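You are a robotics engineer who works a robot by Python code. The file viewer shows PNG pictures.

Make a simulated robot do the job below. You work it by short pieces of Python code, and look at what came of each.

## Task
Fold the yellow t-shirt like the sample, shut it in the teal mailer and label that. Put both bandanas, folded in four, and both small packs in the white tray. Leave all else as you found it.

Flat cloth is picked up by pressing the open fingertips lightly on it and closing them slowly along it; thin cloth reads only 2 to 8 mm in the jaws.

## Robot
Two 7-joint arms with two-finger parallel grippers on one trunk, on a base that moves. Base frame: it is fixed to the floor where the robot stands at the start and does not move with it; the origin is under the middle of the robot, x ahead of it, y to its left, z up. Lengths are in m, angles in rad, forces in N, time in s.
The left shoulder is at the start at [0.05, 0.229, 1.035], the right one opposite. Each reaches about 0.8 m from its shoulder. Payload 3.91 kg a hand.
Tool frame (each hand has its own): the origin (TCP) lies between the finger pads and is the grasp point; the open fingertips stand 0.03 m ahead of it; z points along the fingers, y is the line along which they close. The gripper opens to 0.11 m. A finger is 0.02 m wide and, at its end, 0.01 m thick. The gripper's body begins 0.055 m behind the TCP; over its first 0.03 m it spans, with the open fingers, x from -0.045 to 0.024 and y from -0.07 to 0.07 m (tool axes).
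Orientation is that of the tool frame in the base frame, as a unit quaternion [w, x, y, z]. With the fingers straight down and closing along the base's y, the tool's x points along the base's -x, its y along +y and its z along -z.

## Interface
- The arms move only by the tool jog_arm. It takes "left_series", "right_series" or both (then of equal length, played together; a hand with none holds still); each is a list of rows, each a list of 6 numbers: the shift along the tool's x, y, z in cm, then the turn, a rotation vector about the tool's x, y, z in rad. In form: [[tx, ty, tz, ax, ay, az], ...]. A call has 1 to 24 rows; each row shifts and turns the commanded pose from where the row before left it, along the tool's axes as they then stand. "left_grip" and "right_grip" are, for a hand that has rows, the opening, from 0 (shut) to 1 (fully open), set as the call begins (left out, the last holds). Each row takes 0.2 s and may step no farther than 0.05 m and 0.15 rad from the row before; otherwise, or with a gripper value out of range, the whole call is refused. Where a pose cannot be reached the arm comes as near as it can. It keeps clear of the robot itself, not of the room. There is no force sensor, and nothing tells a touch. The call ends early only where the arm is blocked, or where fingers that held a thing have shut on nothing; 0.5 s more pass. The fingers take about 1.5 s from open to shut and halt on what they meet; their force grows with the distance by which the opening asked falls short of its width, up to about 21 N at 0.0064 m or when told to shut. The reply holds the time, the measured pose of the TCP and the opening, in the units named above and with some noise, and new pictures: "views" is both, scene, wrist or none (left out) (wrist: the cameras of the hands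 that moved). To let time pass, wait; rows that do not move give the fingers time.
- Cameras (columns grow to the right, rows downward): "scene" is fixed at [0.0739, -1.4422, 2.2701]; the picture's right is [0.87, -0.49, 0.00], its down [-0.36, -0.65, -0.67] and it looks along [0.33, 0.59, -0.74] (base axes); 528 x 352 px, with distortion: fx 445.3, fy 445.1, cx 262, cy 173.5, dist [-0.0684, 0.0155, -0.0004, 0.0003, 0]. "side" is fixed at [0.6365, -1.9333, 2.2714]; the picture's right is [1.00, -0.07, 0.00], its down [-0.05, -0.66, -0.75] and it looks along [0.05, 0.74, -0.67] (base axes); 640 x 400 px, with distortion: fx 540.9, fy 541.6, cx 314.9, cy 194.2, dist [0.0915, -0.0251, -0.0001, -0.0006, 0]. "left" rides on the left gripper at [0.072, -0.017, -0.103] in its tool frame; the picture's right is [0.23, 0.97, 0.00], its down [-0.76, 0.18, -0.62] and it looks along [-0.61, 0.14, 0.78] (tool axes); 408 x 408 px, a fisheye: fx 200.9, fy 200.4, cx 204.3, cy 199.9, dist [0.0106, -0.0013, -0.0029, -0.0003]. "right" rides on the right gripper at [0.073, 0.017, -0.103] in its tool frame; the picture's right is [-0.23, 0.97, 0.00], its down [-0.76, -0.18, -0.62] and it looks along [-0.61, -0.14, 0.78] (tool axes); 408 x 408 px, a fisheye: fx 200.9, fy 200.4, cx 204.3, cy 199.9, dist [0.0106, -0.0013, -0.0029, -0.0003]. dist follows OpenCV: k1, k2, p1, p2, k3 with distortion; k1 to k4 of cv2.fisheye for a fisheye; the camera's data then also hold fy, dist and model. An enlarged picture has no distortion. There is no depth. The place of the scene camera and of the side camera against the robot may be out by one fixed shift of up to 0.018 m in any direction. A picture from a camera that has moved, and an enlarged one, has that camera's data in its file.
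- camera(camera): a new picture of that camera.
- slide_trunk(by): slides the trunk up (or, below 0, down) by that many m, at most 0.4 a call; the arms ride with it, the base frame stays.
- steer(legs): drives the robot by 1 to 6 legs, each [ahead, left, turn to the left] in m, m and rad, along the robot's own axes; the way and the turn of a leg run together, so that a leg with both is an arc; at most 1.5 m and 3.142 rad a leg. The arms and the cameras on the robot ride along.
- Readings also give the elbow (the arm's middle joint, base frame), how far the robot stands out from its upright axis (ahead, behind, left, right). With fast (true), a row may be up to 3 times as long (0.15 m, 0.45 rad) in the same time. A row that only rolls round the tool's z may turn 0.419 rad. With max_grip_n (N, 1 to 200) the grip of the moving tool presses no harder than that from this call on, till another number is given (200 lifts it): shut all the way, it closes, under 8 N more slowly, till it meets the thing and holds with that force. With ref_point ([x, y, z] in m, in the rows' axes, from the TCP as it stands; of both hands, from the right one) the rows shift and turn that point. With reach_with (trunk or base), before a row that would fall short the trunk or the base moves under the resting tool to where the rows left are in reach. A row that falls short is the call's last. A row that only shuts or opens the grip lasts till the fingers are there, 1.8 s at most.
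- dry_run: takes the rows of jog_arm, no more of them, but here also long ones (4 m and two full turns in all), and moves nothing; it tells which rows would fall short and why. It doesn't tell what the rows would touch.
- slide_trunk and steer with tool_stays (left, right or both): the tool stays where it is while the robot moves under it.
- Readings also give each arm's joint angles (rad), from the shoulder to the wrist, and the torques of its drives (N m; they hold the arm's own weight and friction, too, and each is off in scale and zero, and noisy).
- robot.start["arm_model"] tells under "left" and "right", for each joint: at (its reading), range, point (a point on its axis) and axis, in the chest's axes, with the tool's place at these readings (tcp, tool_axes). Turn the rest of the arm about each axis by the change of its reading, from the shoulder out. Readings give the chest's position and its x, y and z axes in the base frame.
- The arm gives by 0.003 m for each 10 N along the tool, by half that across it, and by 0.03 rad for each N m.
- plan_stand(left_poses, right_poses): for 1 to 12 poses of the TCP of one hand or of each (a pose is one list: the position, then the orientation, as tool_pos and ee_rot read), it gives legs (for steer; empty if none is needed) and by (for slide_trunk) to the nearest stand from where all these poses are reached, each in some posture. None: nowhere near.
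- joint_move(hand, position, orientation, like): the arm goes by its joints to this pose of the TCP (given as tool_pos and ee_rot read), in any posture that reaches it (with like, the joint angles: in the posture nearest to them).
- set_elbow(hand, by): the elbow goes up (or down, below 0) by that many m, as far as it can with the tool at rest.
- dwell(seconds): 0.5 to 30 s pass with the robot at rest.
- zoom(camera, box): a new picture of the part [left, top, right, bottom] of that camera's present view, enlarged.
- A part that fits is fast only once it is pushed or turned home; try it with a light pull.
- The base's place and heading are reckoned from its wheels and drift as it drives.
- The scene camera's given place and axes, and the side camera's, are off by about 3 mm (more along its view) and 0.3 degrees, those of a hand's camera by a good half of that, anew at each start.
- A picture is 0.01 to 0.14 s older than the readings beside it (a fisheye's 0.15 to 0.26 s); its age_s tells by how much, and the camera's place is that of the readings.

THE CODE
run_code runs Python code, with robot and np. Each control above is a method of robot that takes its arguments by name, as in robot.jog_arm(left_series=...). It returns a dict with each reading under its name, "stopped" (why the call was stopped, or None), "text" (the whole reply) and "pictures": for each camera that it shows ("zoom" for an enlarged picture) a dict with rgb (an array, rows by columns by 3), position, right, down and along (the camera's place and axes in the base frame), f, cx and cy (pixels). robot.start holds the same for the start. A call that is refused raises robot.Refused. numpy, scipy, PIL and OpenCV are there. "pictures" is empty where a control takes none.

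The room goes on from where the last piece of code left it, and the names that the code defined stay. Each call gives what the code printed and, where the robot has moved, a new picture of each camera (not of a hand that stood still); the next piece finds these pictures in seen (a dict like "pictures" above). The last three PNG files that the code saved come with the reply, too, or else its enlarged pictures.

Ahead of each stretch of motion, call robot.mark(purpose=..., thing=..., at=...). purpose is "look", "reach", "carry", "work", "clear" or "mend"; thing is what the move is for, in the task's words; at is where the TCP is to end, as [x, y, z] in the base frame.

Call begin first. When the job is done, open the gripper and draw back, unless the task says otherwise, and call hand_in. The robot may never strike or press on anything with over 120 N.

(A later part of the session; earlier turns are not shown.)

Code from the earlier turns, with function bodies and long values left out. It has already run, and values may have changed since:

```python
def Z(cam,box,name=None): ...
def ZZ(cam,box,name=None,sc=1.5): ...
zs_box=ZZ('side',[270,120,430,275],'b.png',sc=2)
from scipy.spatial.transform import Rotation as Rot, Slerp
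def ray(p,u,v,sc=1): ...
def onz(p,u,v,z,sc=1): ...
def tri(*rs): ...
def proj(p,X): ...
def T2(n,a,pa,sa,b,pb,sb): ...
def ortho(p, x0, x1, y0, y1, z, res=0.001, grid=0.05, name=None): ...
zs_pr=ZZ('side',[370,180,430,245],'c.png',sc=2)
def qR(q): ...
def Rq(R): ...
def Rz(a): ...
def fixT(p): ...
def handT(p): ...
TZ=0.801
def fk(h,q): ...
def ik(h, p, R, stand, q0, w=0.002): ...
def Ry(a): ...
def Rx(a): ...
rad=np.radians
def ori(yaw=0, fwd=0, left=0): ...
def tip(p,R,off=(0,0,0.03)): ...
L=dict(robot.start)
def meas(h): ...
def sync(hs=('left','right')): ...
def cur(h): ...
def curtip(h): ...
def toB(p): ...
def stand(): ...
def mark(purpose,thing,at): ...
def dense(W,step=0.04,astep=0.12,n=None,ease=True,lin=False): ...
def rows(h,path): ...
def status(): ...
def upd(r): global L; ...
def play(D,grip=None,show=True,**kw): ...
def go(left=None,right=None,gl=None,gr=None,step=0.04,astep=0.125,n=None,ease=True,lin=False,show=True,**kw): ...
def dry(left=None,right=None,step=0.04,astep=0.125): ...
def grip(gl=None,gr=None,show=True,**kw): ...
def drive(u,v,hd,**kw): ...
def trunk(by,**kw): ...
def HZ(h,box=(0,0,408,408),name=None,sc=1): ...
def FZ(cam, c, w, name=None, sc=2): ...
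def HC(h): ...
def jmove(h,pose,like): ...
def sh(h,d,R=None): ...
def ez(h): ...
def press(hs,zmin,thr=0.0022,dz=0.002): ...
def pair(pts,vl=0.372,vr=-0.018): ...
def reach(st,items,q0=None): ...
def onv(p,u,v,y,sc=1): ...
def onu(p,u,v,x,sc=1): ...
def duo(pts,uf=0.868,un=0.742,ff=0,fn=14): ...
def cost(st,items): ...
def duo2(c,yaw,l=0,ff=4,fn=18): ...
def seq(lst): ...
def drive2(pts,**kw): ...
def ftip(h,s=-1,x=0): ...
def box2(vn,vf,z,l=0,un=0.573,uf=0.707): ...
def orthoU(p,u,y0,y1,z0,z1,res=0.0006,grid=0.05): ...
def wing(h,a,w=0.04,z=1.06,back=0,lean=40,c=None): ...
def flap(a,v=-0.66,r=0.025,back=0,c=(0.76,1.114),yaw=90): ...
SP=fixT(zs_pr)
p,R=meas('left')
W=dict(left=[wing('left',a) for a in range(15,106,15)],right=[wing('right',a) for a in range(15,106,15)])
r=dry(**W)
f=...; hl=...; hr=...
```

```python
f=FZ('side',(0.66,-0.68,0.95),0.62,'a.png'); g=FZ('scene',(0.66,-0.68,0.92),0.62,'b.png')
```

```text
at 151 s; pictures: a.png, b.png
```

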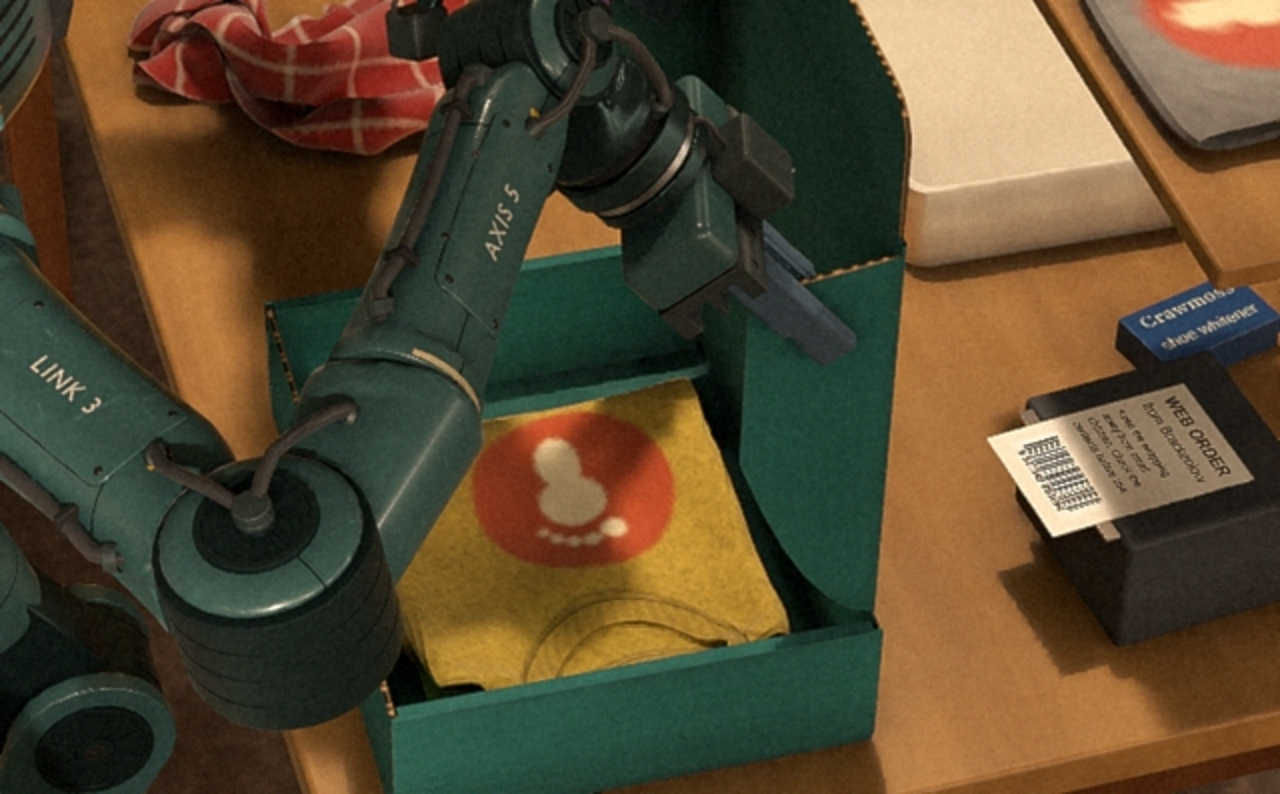

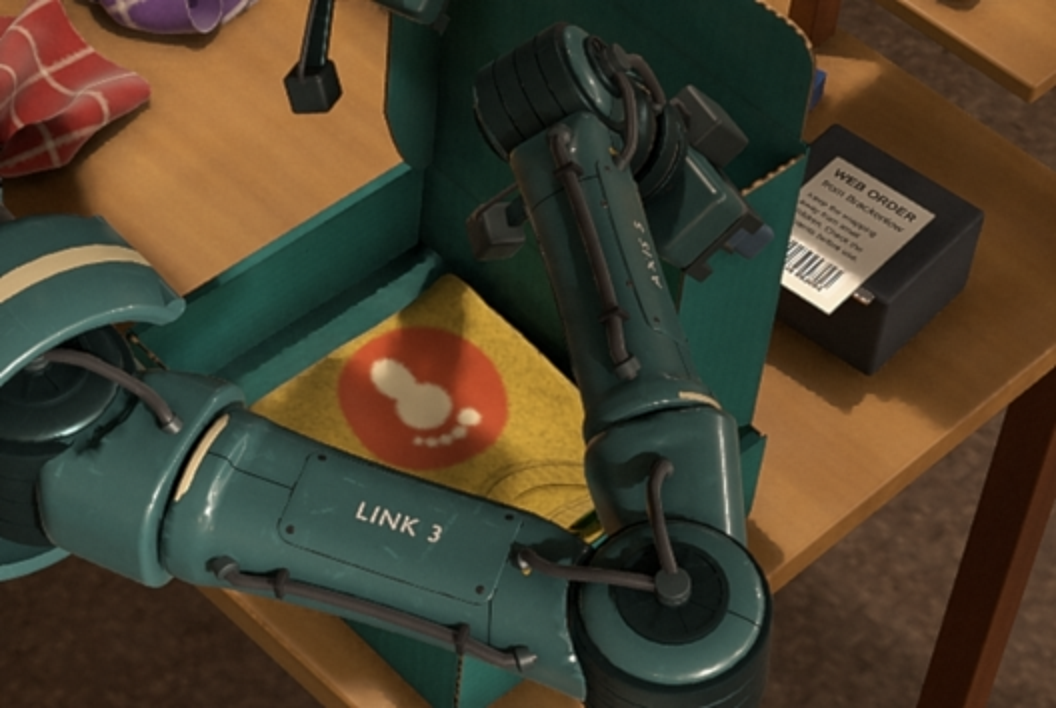

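```python
print('FL',onz(f,266,305,0.879,2),'FR',onz(f,394,716,0.879,2),'BR',onz(f,880,628,0.879,2),'BR bot',onz(f,873,739,0.802,2))
T2('BR top',f,(880,628),2,g,(766,436),2)
T2('wing root',f,(905,243),2,g,(808,146),2)
print('wing R low corner',onz(f,742,465,0.982,2), 'wing L low',onz(g,385,100,0.982,2))
print(onz(hr,345,250,0.982,2),onz(hl,452,275,0.982,2))
```

```text
FL [ 0.5152 -0.4852  0.879 ] FR [ 0.5063 -0.7856  0.879 ] BR [ 0.7458 -0.7958  0.879 ] BR bot [ 0.7459 -0.7983  0.802 ]
BR top [ 0.7449 -0.7985  0.8829] 0.0007
wing root [ 0.7476 -0.7841  1.1149] 0.0005
wing R low corner [ 0.6805 -0.77    0.982 ] wing L low [ 0.6982 -0.5156  0.982 ]
[ 0.6803 -0.7698  0.982 ] [ 0.6862 -0.5249  0.982 ]
at 151 s; pictures: none, as the robot has not moved
```

```python
def about(pose,c,axis,ang):
    Rr=Rot.from_rotvec(np.array(axis,float)*rad(ang)).as_matrix(); c=np.array(c,float)
    return (c+Rr@(pose[0]-c),Rr@pose[1])
CL=np.array([0.756,-0.507,0]); CR=np.array([0.747,-0.785,0])
l0,r0=cur('left'),cur('right')
al=lambda a: about(l0,CL,(0,0,1),a-105); ar=lambda a: about(r0,CR,(0,0,-1),a-105)
W=dict(left=[al(a) for a in (119,133,133.5,113,93,93,96)],right=[ar(a) for a in (98,92,92.5,112,132,132.5,96)])
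r=dry(**W)
if 'short' not in r['text']:
    go(**W,astep=0.11)
    grip(0.04,0.04)
    hl=HZ('left',(100,30,320,250),'a.png',2); hr=HZ('right',(90,30,310,250),'b.png',2)
    f=FZ('side',(0.66,-0.68,0.95),0.62,'c.png')
```

```text
rows 16 every row is in reach
L tip [ 0.7196 -0.514   1.0606] err mm [-0.2 -0.2  0.6] ang 0.004 open 0.0059 q [ 2.01  0.16 -1.79  1.93  1.28 -1.54  1.96] tq [12.98, 2.88, 8.93, -2.36, -0.63, -0.12, 0.04]
R tip [ 0.7212 -0.7807  1.0615] err mm [0.8 0.2 1.4] ang 0.005 open 0.0059 q [ 1.64  1.22 -1.44  2.25  1.1  -1.36  1.08] tq [7.88, -1.56, 4.61, 1.11, -0.37, 0.5, 0.1]
stand [ 0.2639 -0.4681 -0.0935  1.1757] clock 154.8
L tip [ 0.7198 -0.5139  1.0605] err mm [-0.1 -0.1  0.5] ang 0.004 open 0.04 q [ 2.01  0.16 -1.79  1.93  1.28 -1.54  1.96] tq [12.87, 3.05, 8.07, -2.45, -0.44, -0.36, 0.1]
R tip [ 0.7212 -0.7806  1.0614] err mm [0.8 0.3 1.3] ang 0.005 open 0.04 q [ 1.64  1.22 -1.44  2.25  1.09 -1.36  1.08] tq [8.51, -1.12, 4.7, 0.44, -0.48, 0.31, 0.06]
stand [ 0.2639 -0.468  -0.0935  1.1757] clock 155.6
at 156 s; pictures: scene, right, left, side, a.png, b.png, c.png
```

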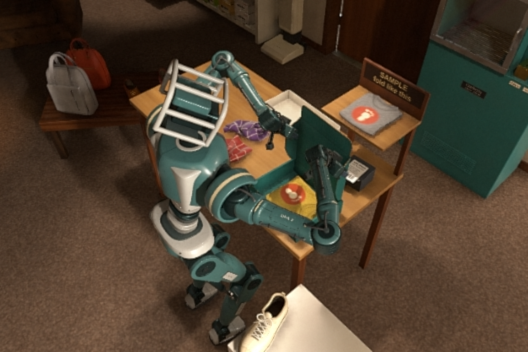

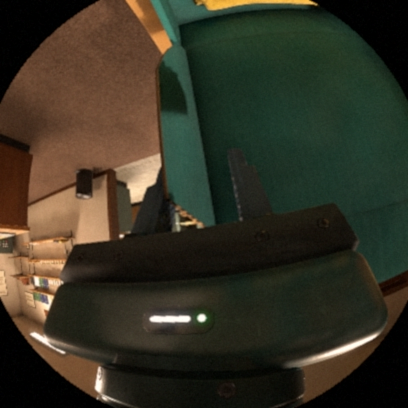

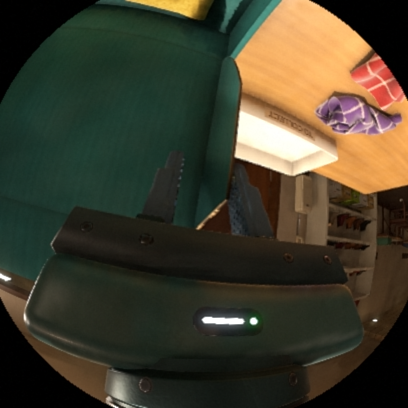

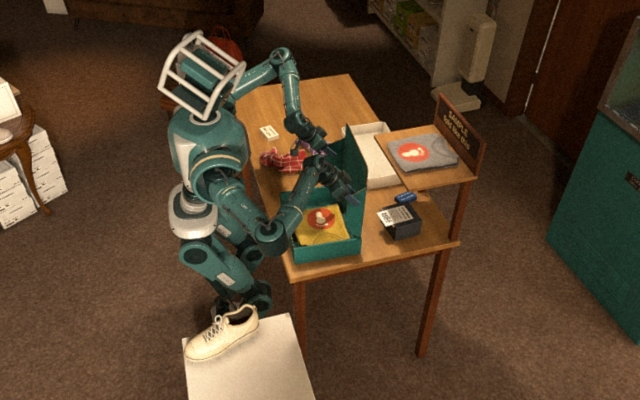

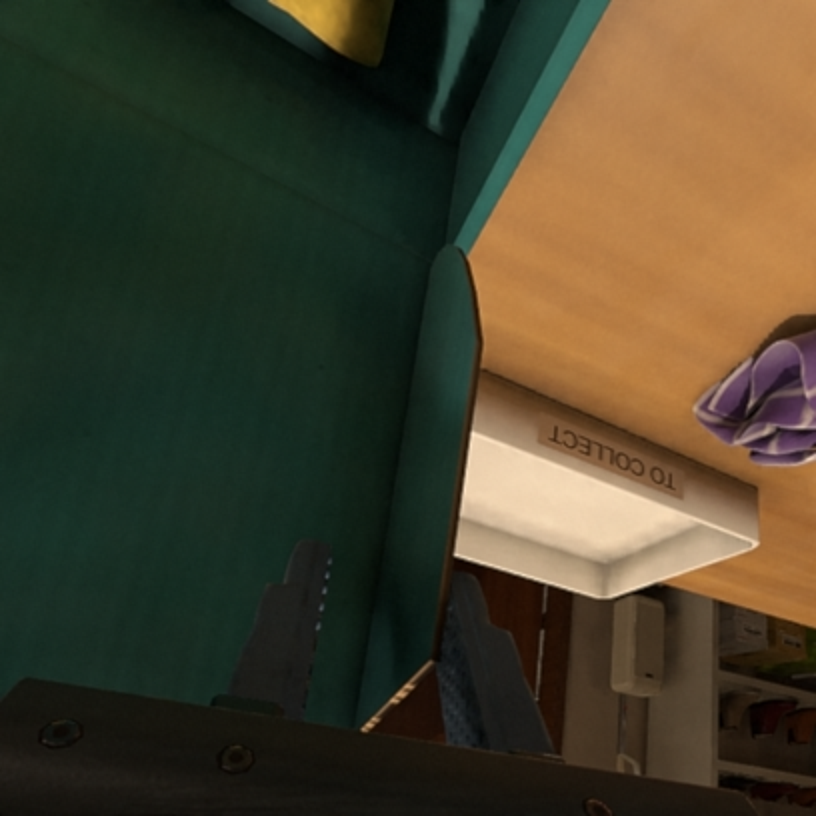

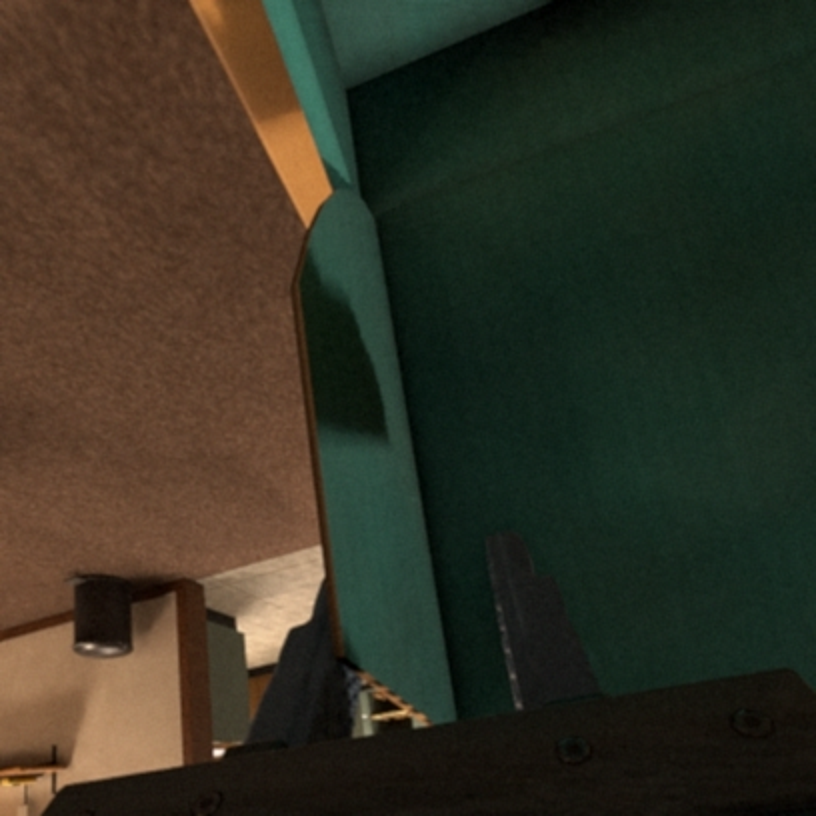

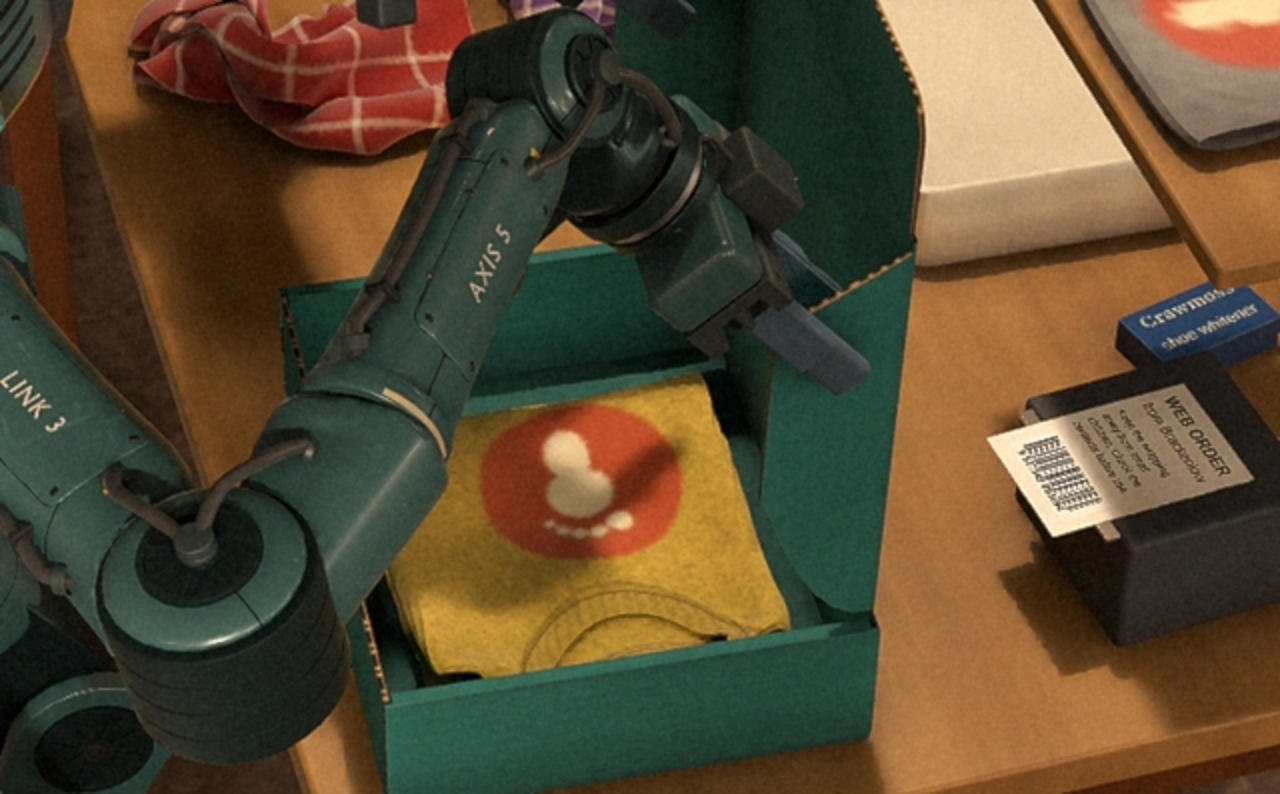

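```python
for h,c,lo,tp in (('right',hr,(296,290),(338,657)),('left',hl,(480,345),(436,660))):
    a=onz(c,*lo,0.982,2); p,R=meas(h); b=a.copy(); b[2]=1.085
    o,d=ray(c,*tp,2); t=o+d*((b-o)@d)
    print(h,'low corner',a,'tip',t,'in tool frame',R.T@(a-p),R.T@(t-p))
print('FL',onz(f,280,289,0.879,2),'FR',onz(f,384,705,0.879,2),'BR',onz(f,878,627,0.879,2),'root',onz(f,916,238,1.115,2),'low corner',onz(f,761,498,0.982,2))
print('hinge L',onz(hl,432,264,0.879,2),'hinge R',onz(hr,378,222,0.879,2))
```

```text
right low corner [ 0.6836 -0.7975  0.982 ] tip [ 0.6848 -0.7973  1.0892] in tool frame [ 0.0785 -0.0204  0.0678] [ 0.0084 -0.0205 -0.0134]
left low corner [ 0.7004 -0.498   0.982 ] tip [ 0.7012 -0.4994  1.0859] in tool frame [0.0639 0.0177 0.0789] [-0.0032  0.0163 -0.0004]
FL [ 0.5252 -0.4749  0.879 ] FR [ 0.5035 -0.7775  0.879 ] BR [ 0.7451 -0.7949  0.879 ] root [ 0.753  -0.7829  1.115 ] low corner [ 0.682  -0.7933  0.982 ]
hinge L [ 0.7613 -0.5031  0.879 ] hinge R [ 0.7484 -0.7854  0.879 ]
at 156 s; pictures: none, as the robot has not moved
```

```python
# mailer frame: origin mid hinge, x to the back, y left
BX=dict(c=np.array([0.755,-0.645,0.879]),a=-4.0)
def Bp(p): return BX['c']+Rz(rad(BX['a']))@np.array(p,float)
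def BR(R): return Rz(rad(BX['a']))@R
def lidpt(tau,s,w,y): return Bp(Ry(-rad(tau))@np.array([-w,y,s]))
def wing2(h,tau,lean,a=97,s=0.181,w=0.036):
    sg=1 if h=='left' else -1
    Rr=Ry(-rad(tau))@Rz(sg*rad(a-90))
    p=Bp(Ry(-rad(tau))@np.array([0,sg*0.139,s])+Rr@np.array([-w,0,0]))
    return tip(p,BR(Rr@ori(0,lean)))
def flapside(tau,phi,r=0.042,y=-0.112,back=0,yawin=0):
    # right hand from the right end of the flap; camera towards the crease side
    Rl=Ry(-rad(tau)); Rf=Ry(-rad(tau+phi))
    p=Rl@np.array([0,y,0.237])+Rf@np.array([0,0,r])
    R0=np.array([[0,0,-1.],[-1,0,0],[0,1,0]]).T   # columns: x=-along flap, y, z=+y
    R=BR(Rf@Rx(rad(yawin))@R0); return tip(Bp(p)-back*R[:,2],R)
print(np.linalg.det(flapside(55,0)[1]))
for st in ((0.12,-0.455,rad(-8),1.175),(0.04,-0.45,rad(-12),1.175)):
    print(st)
    for h in ('left','right'):
        q=np.array(L[h+'_joint angles'])
        for tau,lean in ((0,40),(20,33),(40,23),(55,17)):
            q,e,pts=ik(h,*wing2(h,tau,lean),st,q); print(' ',h,tau,np.round(q,2),'%.4f'%e,'elbow',pts[3].round(2),'wrist',pts[5].round(2))
    for tau,phi in ((55,0),(58,50),(62,105),(77,105)):
        q,e,pts=ik('right',*flapside(tau,phi),st,q); print('  flap',tau,phi,np.round(q,2),'%.4f'%e,'elbow',pts[3].round(2),'wrist',pts[5].round(2))
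```

```text
1.0000000000000002
(0.12, -0.455, np.float64(-0.13962634015954636), 1.175)
  left 0 [ 1.91  0.2  -1.86  1.47  1.22 -1.31  1.53] 0.0000 elbow [ 0.5  -0.23  1.27] wrist [ 0.59 -0.52  1.23]
  left 20 [ 1.9   0.24 -1.93  1.85  0.89 -1.44  1.96] 0.0000 elbow [ 0.5  -0.22  1.27] wrist [ 0.49 -0.51  1.17]
  left 40 [ 1.8   0.16 -2.05  2.04  0.6  -1.64  2.26] 0.0000 elbow [ 0.51 -0.25  1.24] wrist [ 0.43 -0.5   1.1 ]
  left 55 [ 1.68  0.05 -2.21  2.05  0.38 -1.81  2.45] 0.0000 elbow [ 0.51 -0.28  1.2 ] wrist [ 0.39 -0.49  1.02]
  right 0 [ 1.63  0.81 -1.48  1.66  1.06 -1.27  0.96] 0.0000 elbow [ 0.33 -0.93  1.19] wrist [ 0.57 -0.75  1.23]
  right 20 [ 1.49  1.04 -1.49  2.08  0.69 -1.18  1.27] 0.0000 elbow [ 0.27 -0.97  1.16] wrist [ 0.48 -0.75  1.17]
  right 40 [ 1.27  1.18 -1.55  2.29  0.21 -1.11  1.55] 0.0000 elbow [ 0.23 -0.98  1.14] wrist [ 0.41 -0.75  1.1 ]
  right 55 [ 1.06  1.21 -1.64  2.31 -0.29 -1.1   1.82] 0.0000 elbow [ 0.21 -0.98  1.11] wrist [ 0.37 -0.75  1.02]
  flap 55 0 [ 1.02  1.19 -1.27  1.49 -0.13  1.36  0.38] 0.0001 elbow [ 0.21 -0.98  1.11] wrist [ 0.5  -0.96  1.04]
  flap 58 50 [ 0.81  1.16 -1.13  1.46 -0.2   1.38 -0.62] 0.0000 elbow [ 0.21 -0.98  1.08] wrist [ 0.49 -0.96  0.99]
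  flap 62 105 [ 0.69  0.99 -0.96  1.26 -0.35  1.46 -1.63] 0.0000 elbow [ 0.23 -0.95  1.04] wrist [ 0.51 -0.96  0.95]
  flap 77 105 [ 0.6   0.9  -0.93  1.13 -0.41  1.52 -2.  ] 0.0000 elbow [ 0.23 -0.94  1.01] wrist [ 0.5  -0.96  0.89]
(0.04, -0.45, np.float64(-0.20943951023931956), 1.175)
  left 0 [ 1.85  0.2  -1.87  1.15  1.24 -1.23  1.32] 0.0000 elbow [ 0.44 -0.26  1.25] wrist [ 0.59 -0.52  1.23]
  left 20 [ 1.84  0.31 -1.93  1.63  0.86 -1.31  1.79] 0.0000 elbow [ 0.44 -0.22  1.25] wrist [ 0.49 -0.51  1.17]
  left 40 [ 1.75  0.3  -2.03  1.86  0.54 -1.48  2.1 ] 0.0000 elbow [ 0.44 -0.22  1.22] wrist [ 0.43 -0.5   1.1 ]
  left 55 [ 1.63  0.23 -2.15  1.89  0.28 -1.63  2.29] 0.0000 elbow [ 0.45 -0.25  1.18] wrist [ 0.39 -0.49  1.02]
  right 0 [ 1.62  0.47 -1.47  1.13  1.12 -1.15  0.72] 0.0001 elbow [ 0.3  -0.86  1.19] wrist [ 0.57 -0.75  1.23]
  right 20 [ 1.47  0.74 -1.45  1.67  0.74 -1.07  1.1 ] 0.0000 elbow [ 0.24 -0.93  1.15] wrist [ 0.48 -0.75  1.17]
  right 40 [ 1.25  0.9  -1.44  1.93  0.32 -1.    1.38] 0.0000 elbow [ 0.19 -0.95  1.11] wrist [ 0.41 -0.75  1.1 ]
  right 55 [ 1.04  0.94 -1.44  1.99 -0.13 -0.94  1.64] 0.0000 elbow [ 0.16 -0.95  1.08] wrist [ 0.37 -0.75  1.02]
  flap 55 0 [ 1.16  0.79 -1.27  1.   -0.24  1.53  0.46] 0.0001 elbow [ 0.21 -0.93  1.09] wrist [ 0.5  -0.96  1.04]
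  flap 58 50 [ 1.    0.76 -1.1   0.97 -0.36  1.56 -0.5 ] 0.0000 elbow [ 0.2  -0.92  1.05] wrist [ 0.49 -0.96  0.99]
  flap 62 105 [ 0.99  0.56 -1.    0.64 -0.51  1.71 -1.6 ] 0.0001 elbow [ 0.24 -0.88  1.03] wrist [ 0.51 -0.96  0.95]
  flap 77 105 [ 0.97  0.43 -1.01  0.33 -0.57  1.84 -2.04] 0.0001 elbow [ 0.26 -0.85  1.02] wrist [ 0.5  -0.96  0.89]
at 156 s; pictures: none, as the robot has not moved
```

```python
drive(0.10,-0.453,rad(-9),tool_stays='both')
grip(0.005,0.005,max_grip_n=6)
hl=HZ('left',(100,30,320,250),'a.png',2); hr=HZ('right',(90,30,310,250),'b.png',2)
f=FZ('side',(0.66,-0.68,0.95),0.62,'c.png')
```

```text
L tip [ 0.7178 -0.5124  1.0608] err mm [0. 0. 0.] ang 0.000 open 0.04 q [ 1.9   0.17 -1.86  1.38  1.23 -1.34  1.54] tq [17.33, 1.91, 8.34, -2.09, -0.42, 0.04, 0.07]
R tip [ 0.7189 -0.7807  1.0606] err mm [0. 0. 0.] ang 0.000 open 0.04 q [ 1.6   0.74 -1.45  1.48  1.12 -1.19  0.76] tq [14.38, -1.11, 5.27, 1.56, -0.27, 0.45, 0.08]
stand [ 0.0991 -0.4554 -0.1555  1.1752] clock 159.6
L tip [ 0.7178 -0.5122  1.0611] err mm [-0.1  0.1  0.3] ang 0.003 open 0.0062 q [ 1.9   0.17 -1.86  1.38  1.23 -1.35  1.54] tq [17.01, 1.67, 8.4, -2.04, -0.4, 0.15, 0.06]
R tip [ 0.7187 -0.7816  1.0611] err mm [-0.2 -0.9  0.5] ang 0.004 open 0.0053 q [ 1.6   0.74 -1.45  1.48  1.12 -1.19  0.75] tq [13.82, -2.15, 5.65, 1.33, -0.21, 0.63, 0.02]
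stand [ 0.0991 -0.4554 -0.1555  1.1752] clock 162.8
at 163 s; pictures: scene, right, left, side, a.png, b.png, c.png
```

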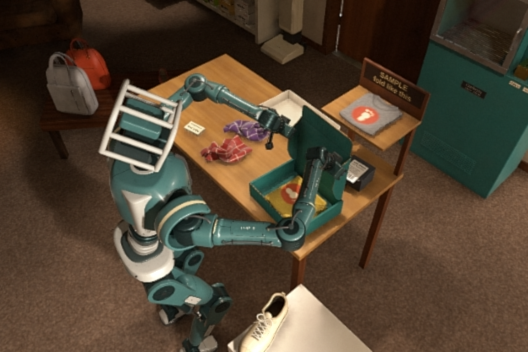

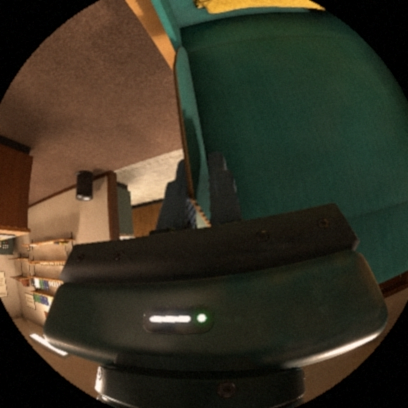

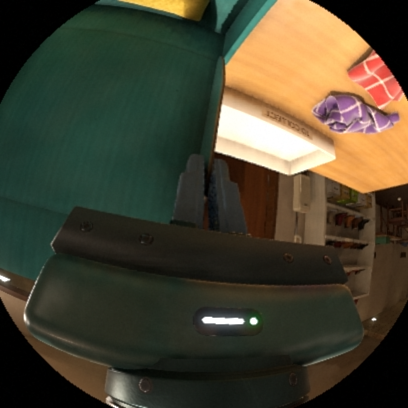

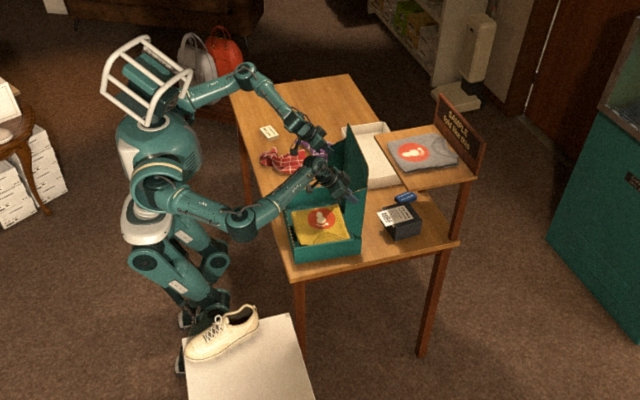

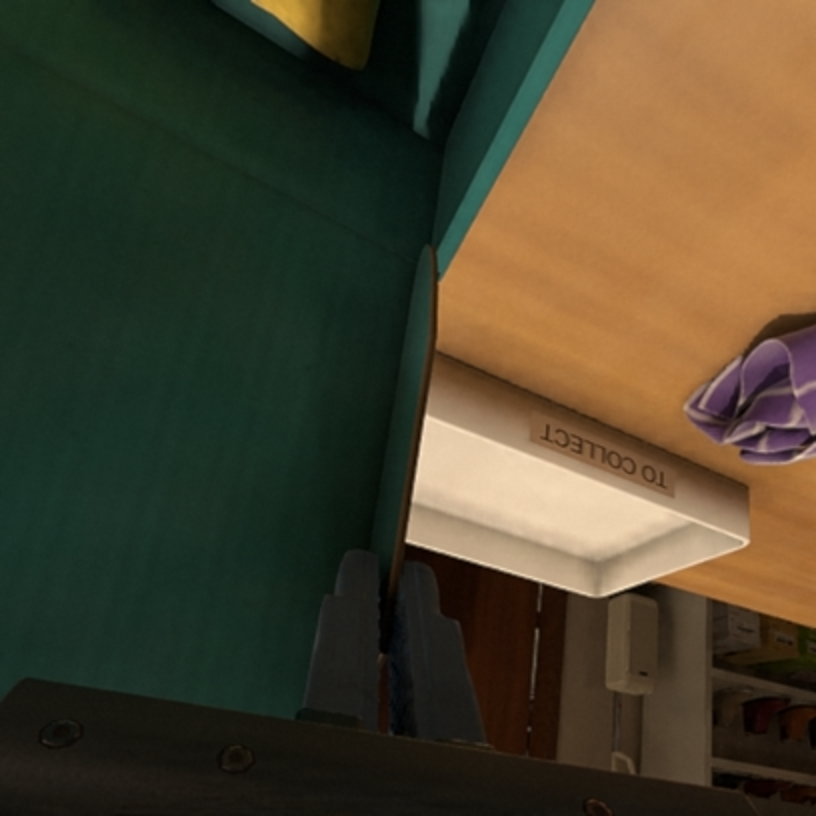

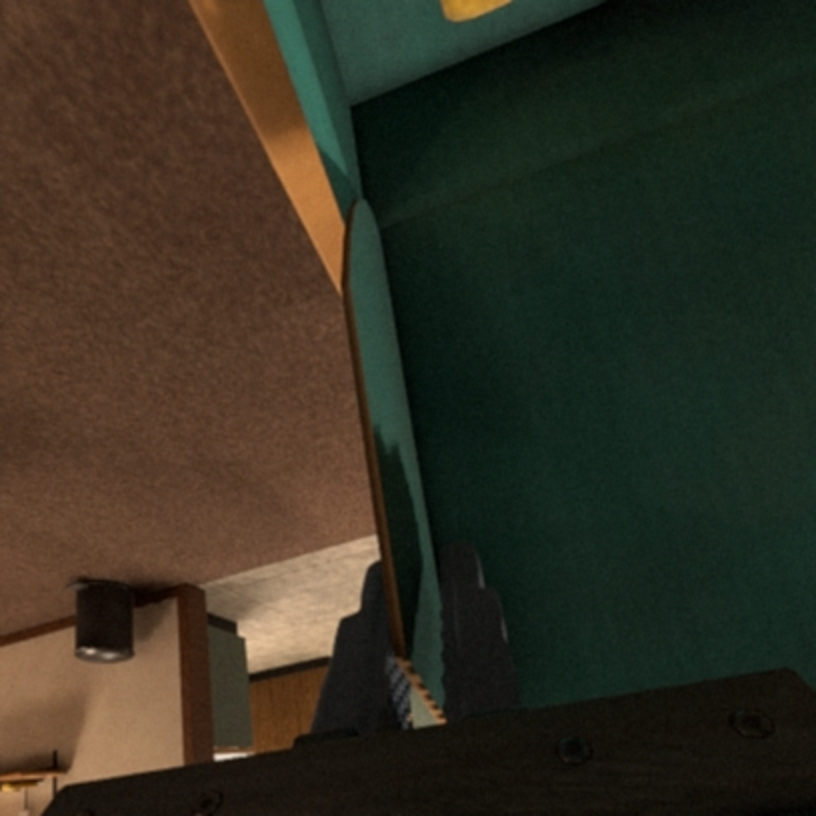

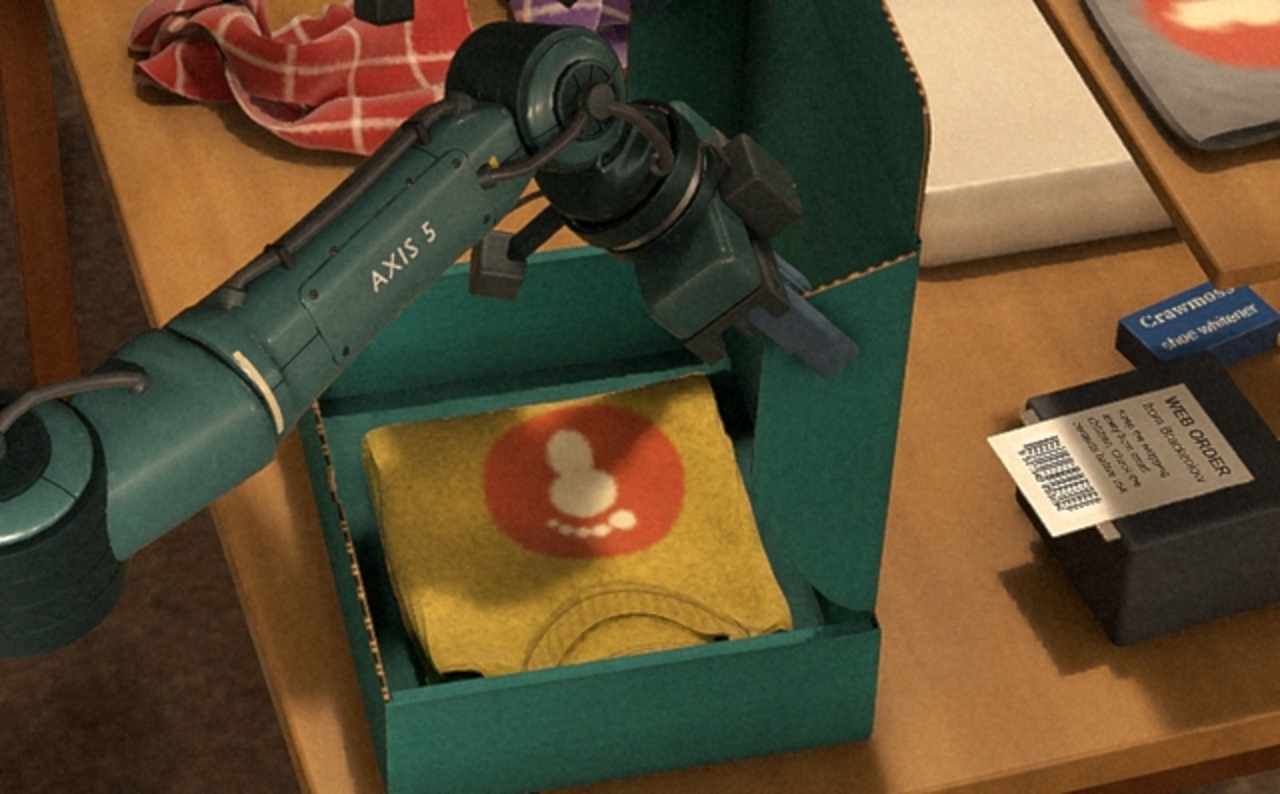

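```python
print('R low corner',onz(f,752,468,0.982,2),onz(hr,346,285,0.982,2),'hinge',onz(hl,417,264,0.879,2),onz(hr,381,231,0.879,2))
l0=cur('left'); r0=about(cur('right'),(0.752,-0.784,0),(0,0,-1),6)
hax=Rz(rad(-4))@np.array([0,-1.,0]); HC0=np.array([0.754,-0.645,0.879])
def tilt(p0,tau,dl):
    p=about(p0,HC0,hax,tau); return about(p,p[0]+p[1][:,2]*0.015,hax,-dl)
TT=[(4,0),(12,1),(22,5),(33,11)]
W=dict(left=[tilt(l0,*t) for t in TT],right=[tilt(r0,*t) for t in TT])
r=dry(**W,step=0.015,astep=0.06)
if 'short' not in r['text']:
    mark('work','teal mailer',(0.56,-0.635,0.965))
    go(**W,step=0.015,astep=0.06)
    hl=HZ('left',(100,30,320,250),'a.png',2); hr=HZ('right',(90,30,310,250),'b.png',2)
    f=FZ('side',(0.66,-0.68,0.95),0.62,'c.png')
```

```text
R low corner [ 0.6844 -0.7732  0.982 ] [ 0.6846 -0.7843  0.982 ] hinge [ 0.7633 -0.5082  0.879 ] [ 0.7482 -0.7855  0.879 ]
rows 11 every row is in reach
L tip [ 0.625  -0.5058  1.0035] err mm [-0.2  0.2 -0.5] ang 0.005 open 0.0059 q [ 1.86  0.13 -2.06  1.92  0.72 -1.57  2.24] tq [13.96, 2.37, 8.14, -1.46, -0.58, -0.7, 0.0]
R tip [ 0.6237 -0.7704  1.0148] err mm [-0.   0.2 -0. ] ang 0.004 open 0.005 q [ 1.37  1.04 -1.54  2.13  0.36 -1.14  1.46] tq [9.88, 0.74, 5.23, 2.01, -0.67, 0.02, 0.03]
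stand [ 0.0991 -0.4554 -0.1555  1.1753] clock 165.4
at 165 s; pictures: scene, right, left, side, a.png, b.png, c.png
```

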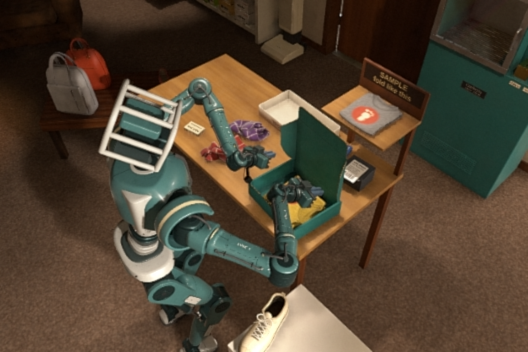

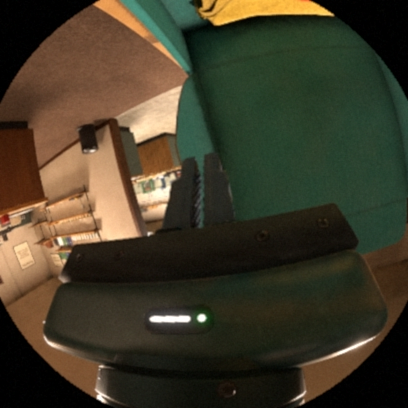

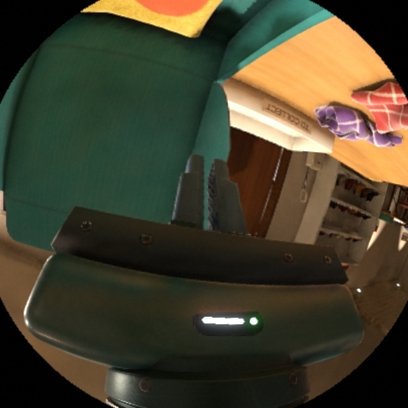

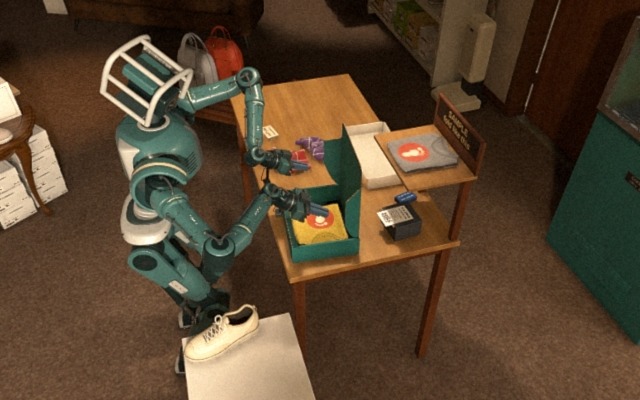

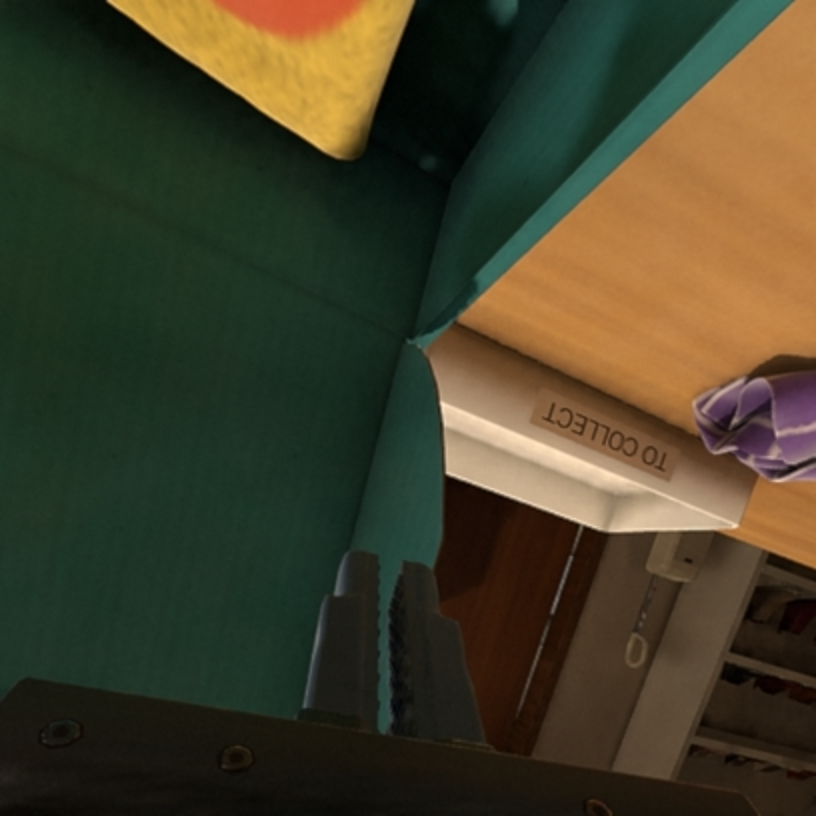

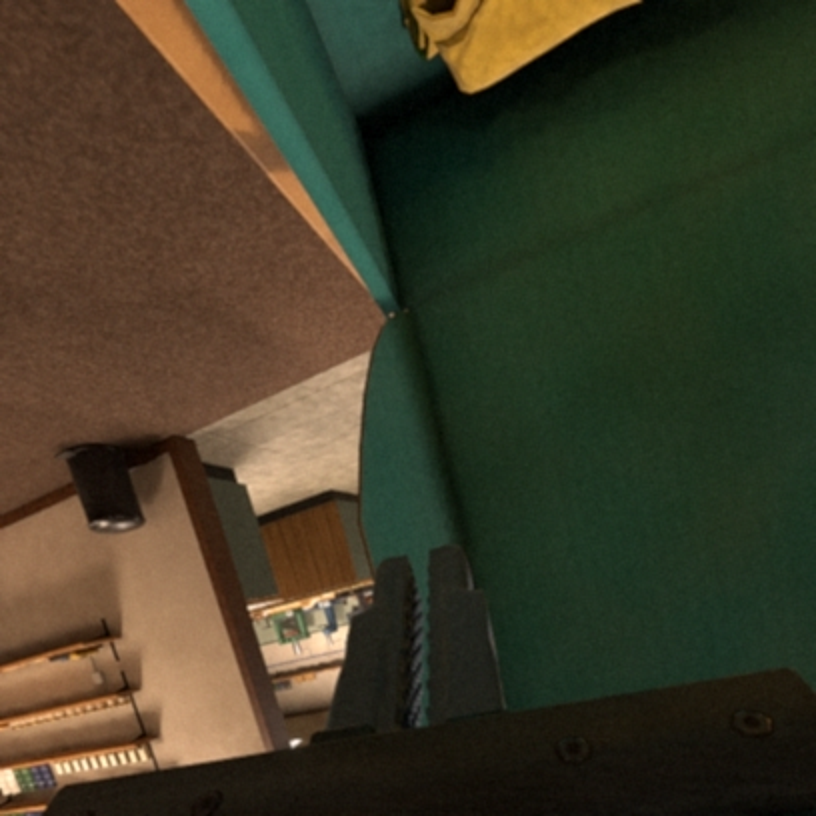

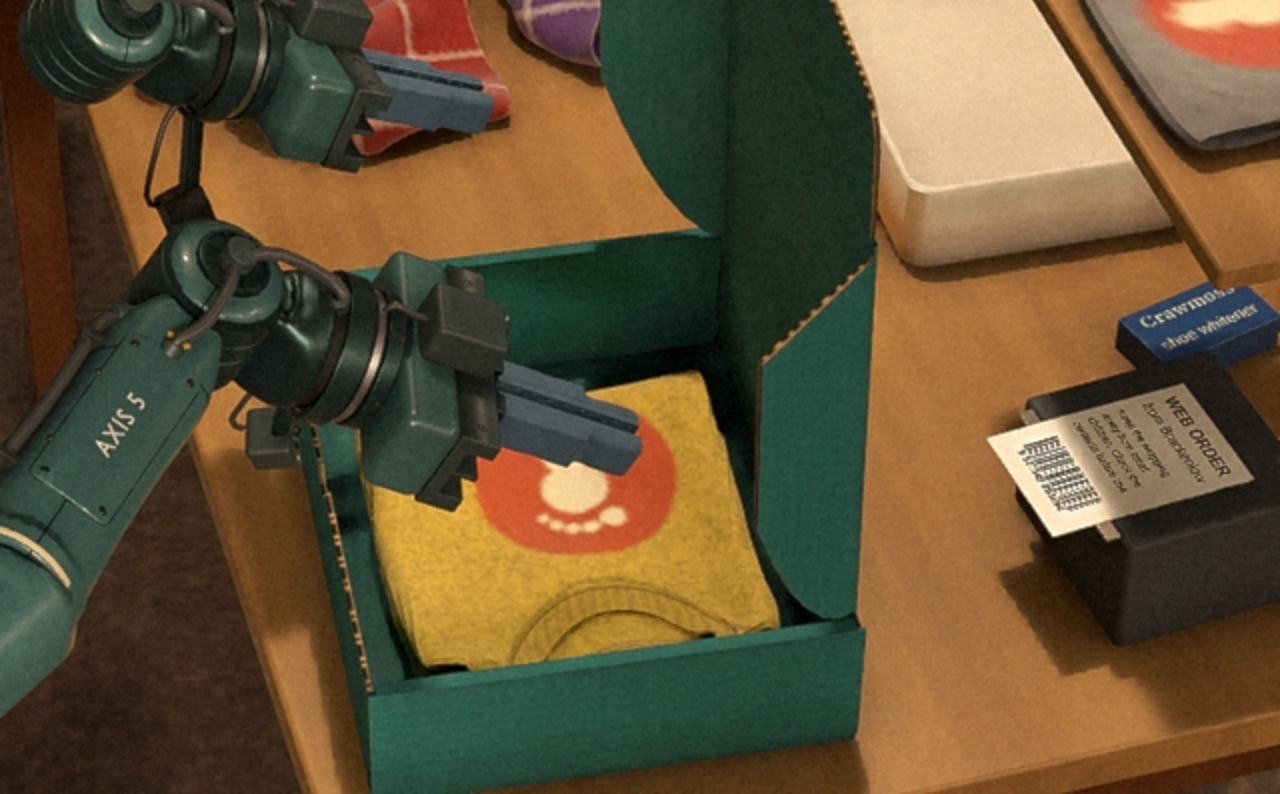

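```python
g=FZ('scene',(0.68,-0.65,0.99),0.7,'a.png')
print('FR',onz(f,369,697,0.879,2),'BR',onz(f,864,628,0.879,2),'R root',onz(f,875,243,1.115,2),'R tip',onz(f,762,362,1.085,2),'R low',onz(f,757,530,0.982,2))
print('L low',onz(f,603,85,0.982,2),'L hinge',onz(f,718,236,0.879,2))
print('hand: hinge L',onz(hl,405,342,0.879,2),'hinge R',onz(hr,411,309,0.879,2))
```

```text
FR [ 0.498  -0.7706  0.879 ] BR [ 0.7384 -0.7937  0.879 ] R root [ 0.7343 -0.7811  1.115 ] R tip [ 0.6726 -0.8105  1.085 ] R low [ 0.6736 -0.8125  0.982 ]
L low [ 0.7009 -0.4806  0.982 ] L hinge [ 0.7611 -0.4988  0.879 ]
hand: hinge L [ 0.7482 -0.5013  0.879 ] hinge R [ 0.7438 -0.7833  0.879 ]
at 165 s; pictures: a.png
```

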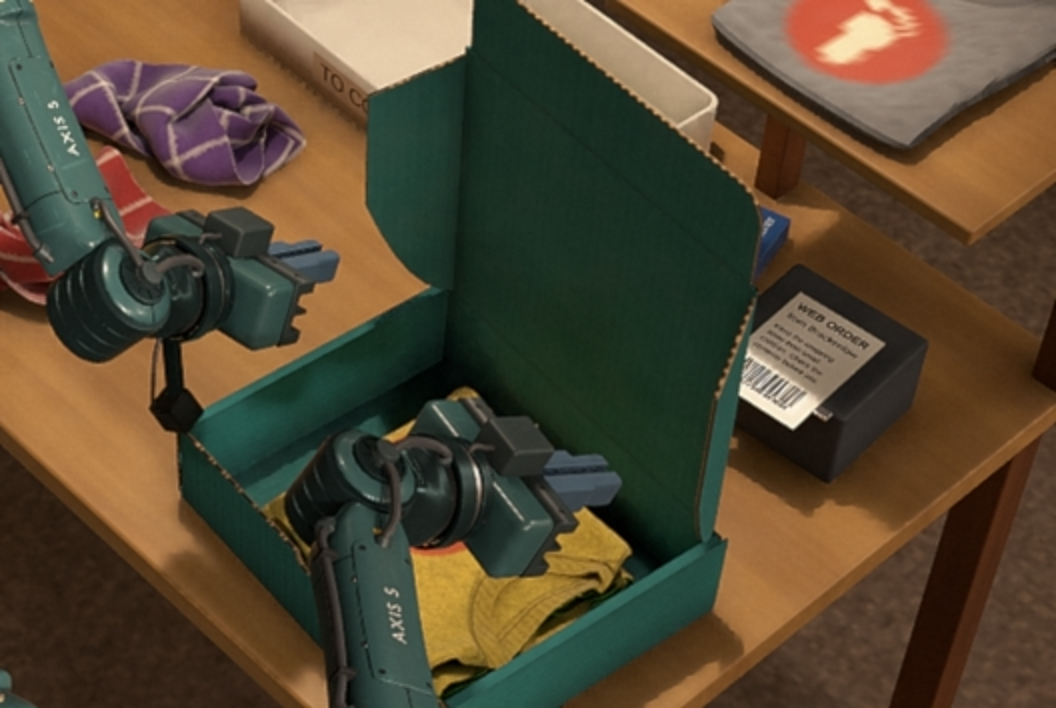

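```python
f=FZ('side',(0.70,-0.65,1.02),0.66,'a.png')
```

```text
at 165 s; pictures: a.png
```

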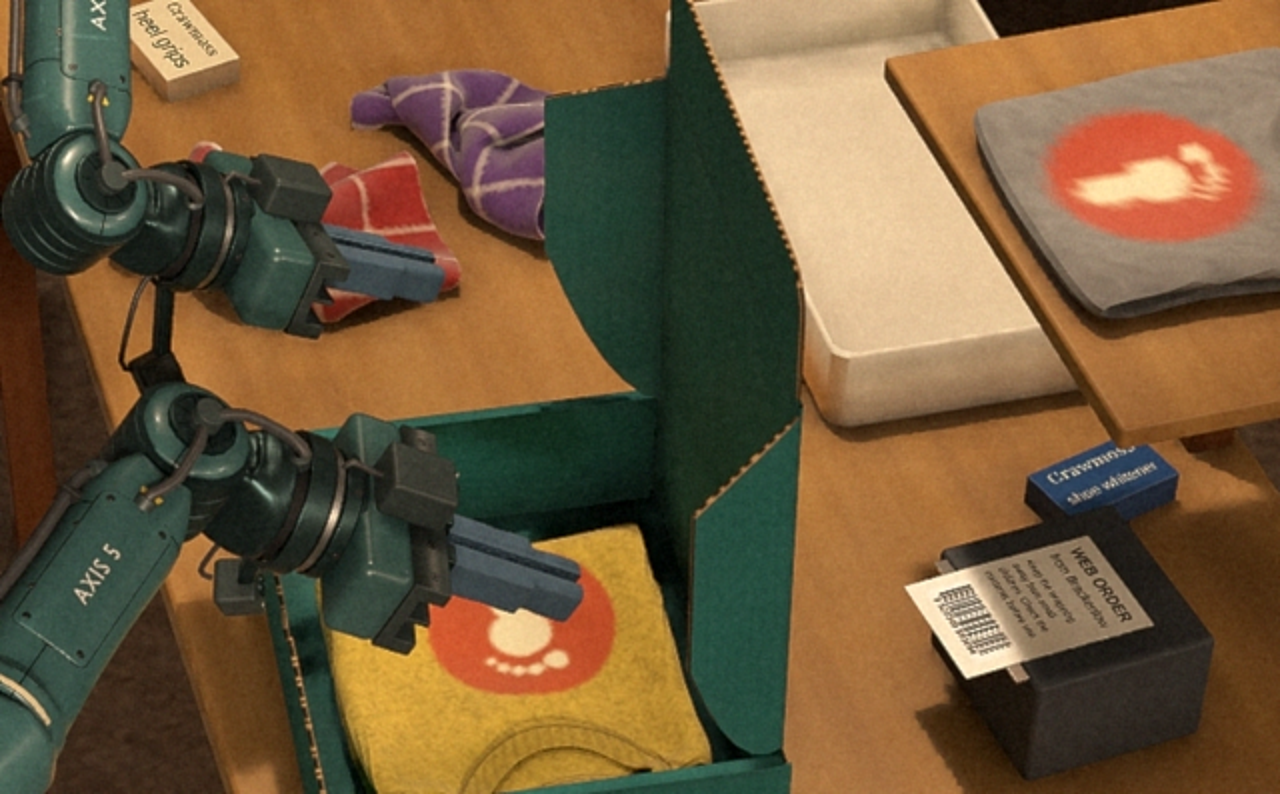

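```python
T2('L tip',f,(546,97),2,g,(369,93),2); T2('L root',f,(665,78),2,g,(466,55),2)
T2('R tip',f,(694,514),2,g,(718,397),2); T2('R root',f,(799,419),2,g,(752,301),2)
T2('BR',f,(790,764),2,g,(727,540),2); T2('BL in',f,(654,396),2,g,(447,290),2)
print(onz(f,546,97,1.085,2),onz(f,665,78,1.108,2),onz(f,694,514,1.085,2),onz(f,799,419,1.108,2),onz(g,178,433,0.879,2))
BX=dict(c=np.array([0.749,-0.642,0.879]),a=-5.0)
st=stand()
for h,a0 in (('left',75),('right',60)):
    q=np.array(L[h+'_joint angles'])
    for tau,a,s in ((1,a0,0.24),(1,a0,0.181),(1,100,0.181),(30,100,0.181),(57,100,0.181)):
        q,e,pts=ik(h,*wing2(h,tau,17,a,s,0.044),st,q); print(' ',h,tau,np.round(q,2),'%.4f'%e,'elbow',pts[3].round(2),'wrist',pts[5].round(2))
```

```text
L tip [ 0.704  -0.4668  1.0831] 0.0011
L root [ 0.7593 -0.5019  1.1085] 0.0008
R tip [ 0.6728 -0.8097  1.0862] 0.0009
R root [ 0.7354 -0.7784  1.1036] 0.0002
BR [ 0.7383 -0.7947  0.8805] 0.0007
BL in [ 0.7605 -0.4999  0.8811] 0.0003
[ 0.7022 -0.4709  1.085 ] [ 0.7588 -0.5024  1.108 ] [ 0.6725 -0.8095  1.085 ] [ 0.7332 -0.7834  1.108 ] [ 0.5225 -0.4748  0.879 ]
  left 1 [ 1.81  0.25 -1.46  1.09  1.51 -1.58  0.66] 0.0001 elbow [ 0.49 -0.23  1.25] wrist [ 0.65 -0.47  1.33]
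  left 1 [ 1.72  0.28 -1.5   1.18  1.45 -1.49  0.7 ] 0.0000 elbow [ 0.49 -0.22  1.22] wrist [ 0.65 -0.47  1.27]
  left 1 [ 1.74  0.15 -1.54  1.06  1.41 -1.57  1.15] 0.0000 elbow [ 0.49 -0.26  1.23] wrist [ 0.65 -0.51  1.27]
  left 30 [ 1.62  0.34 -1.66  1.89  0.78 -1.6   1.83] 0.0000 elbow [ 0.49 -0.2   1.19] wrist [ 0.47 -0.5   1.16]
  left 57 [ 1.43  0.21 -2.05  2.01  0.09 -1.87  2.25] 0.0000 elbow [ 0.49 -0.24  1.12] wrist [ 0.37 -0.49  1.  ]
  right 1 [ 1.64  0.54 -1.1   0.98  1.37 -1.71 -0.18] 0.0001 elbow [ 0.36 -0.87  1.2 ] wrist [ 0.63 -0.83  1.33]
  right 1 [ 1.52  0.58 -1.11  1.07  1.35 -1.61 -0.15] 0.0000 elbow [ 0.35 -0.89  1.17] wrist [ 0.63 -0.83  1.27]
  right 1 [ 1.51  0.51 -1.14  1.21  1.16 -1.69  0.7 ] 0.0000 elbow [ 0.37 -0.87  1.17] wrist [ 0.63 -0.75  1.27]
  right 30 [ 1.15  0.95 -1.11  2.09  0.71 -1.37  1.18] 0.0000 elbow [ 0.26 -0.96  1.1 ] wrist [ 0.45 -0.74  1.16]
  right 57 [ 0.69  1.08 -1.27  2.25 -0.36 -1.12  1.73] 0.0001 elbow [ 0.18 -0.97  1.05] wrist [ 0.35 -0.73  1.  ]
at 165 s; pictures: none, as the robot has not moved
```

```python
BX=dict(c=np.array([0.749,-0.640,0.879]),a=-5.0)
mark('mend','teal mailer',(0.70,-0.64,1.088))
W=dict(left=[wing2('left',1,40,72,0.185,0.12),wing2('left',1,22,64,0.20,0.085),wing2('left',1,17,64,0.178,0.044)],
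       right=[wing2('right',1,40,72,0.185,0.12),wing2('right',1,22,60,0.20,0.085),wing2('right',1,17,60,0.178,0.044)])
r=dry(**W,step=0.025,astep=0.1)
if 'short' not in r['text']:
    go(**W,step=0.025,astep=0.1,gl=0.04,gr=0.04)
    hl=HZ('left',(100,30,320,250),'a.png',2); hr=HZ('right',(90,30,310,250),'b.png',2)
    f=FZ('side',(0.70,-0.65,1.02),0.66,'c.png')
```

```text
rows 13 every row is in reach
L tip [ 0.7203 -0.4784  1.0561] err mm [-0.   0.2 -0.2] ang 0.002 open 0.0397 q [ 1.93  0.29 -1.91  1.16  1.84 -1.23  0.44] tq [17.83, 1.29, 8.11, -2.01, -0.15, 0.33, 0.13]
R tip [ 0.6937 -0.7966  1.0556] err mm [-0.1  0.1 -0.7] ang 0.005 open 0.04 q [ 1.72  0.62 -1.54  1.06  1.66 -1.43 -0.14] tq [15.14, -1.13, 4.38, 1.04, -0.01, 0.35, 0.09]
stand [ 0.099  -0.4554 -0.1555  1.1752] clock 168.5
at 169 s; pictures: scene, right, left, side, a.png, b.png, c.png
```

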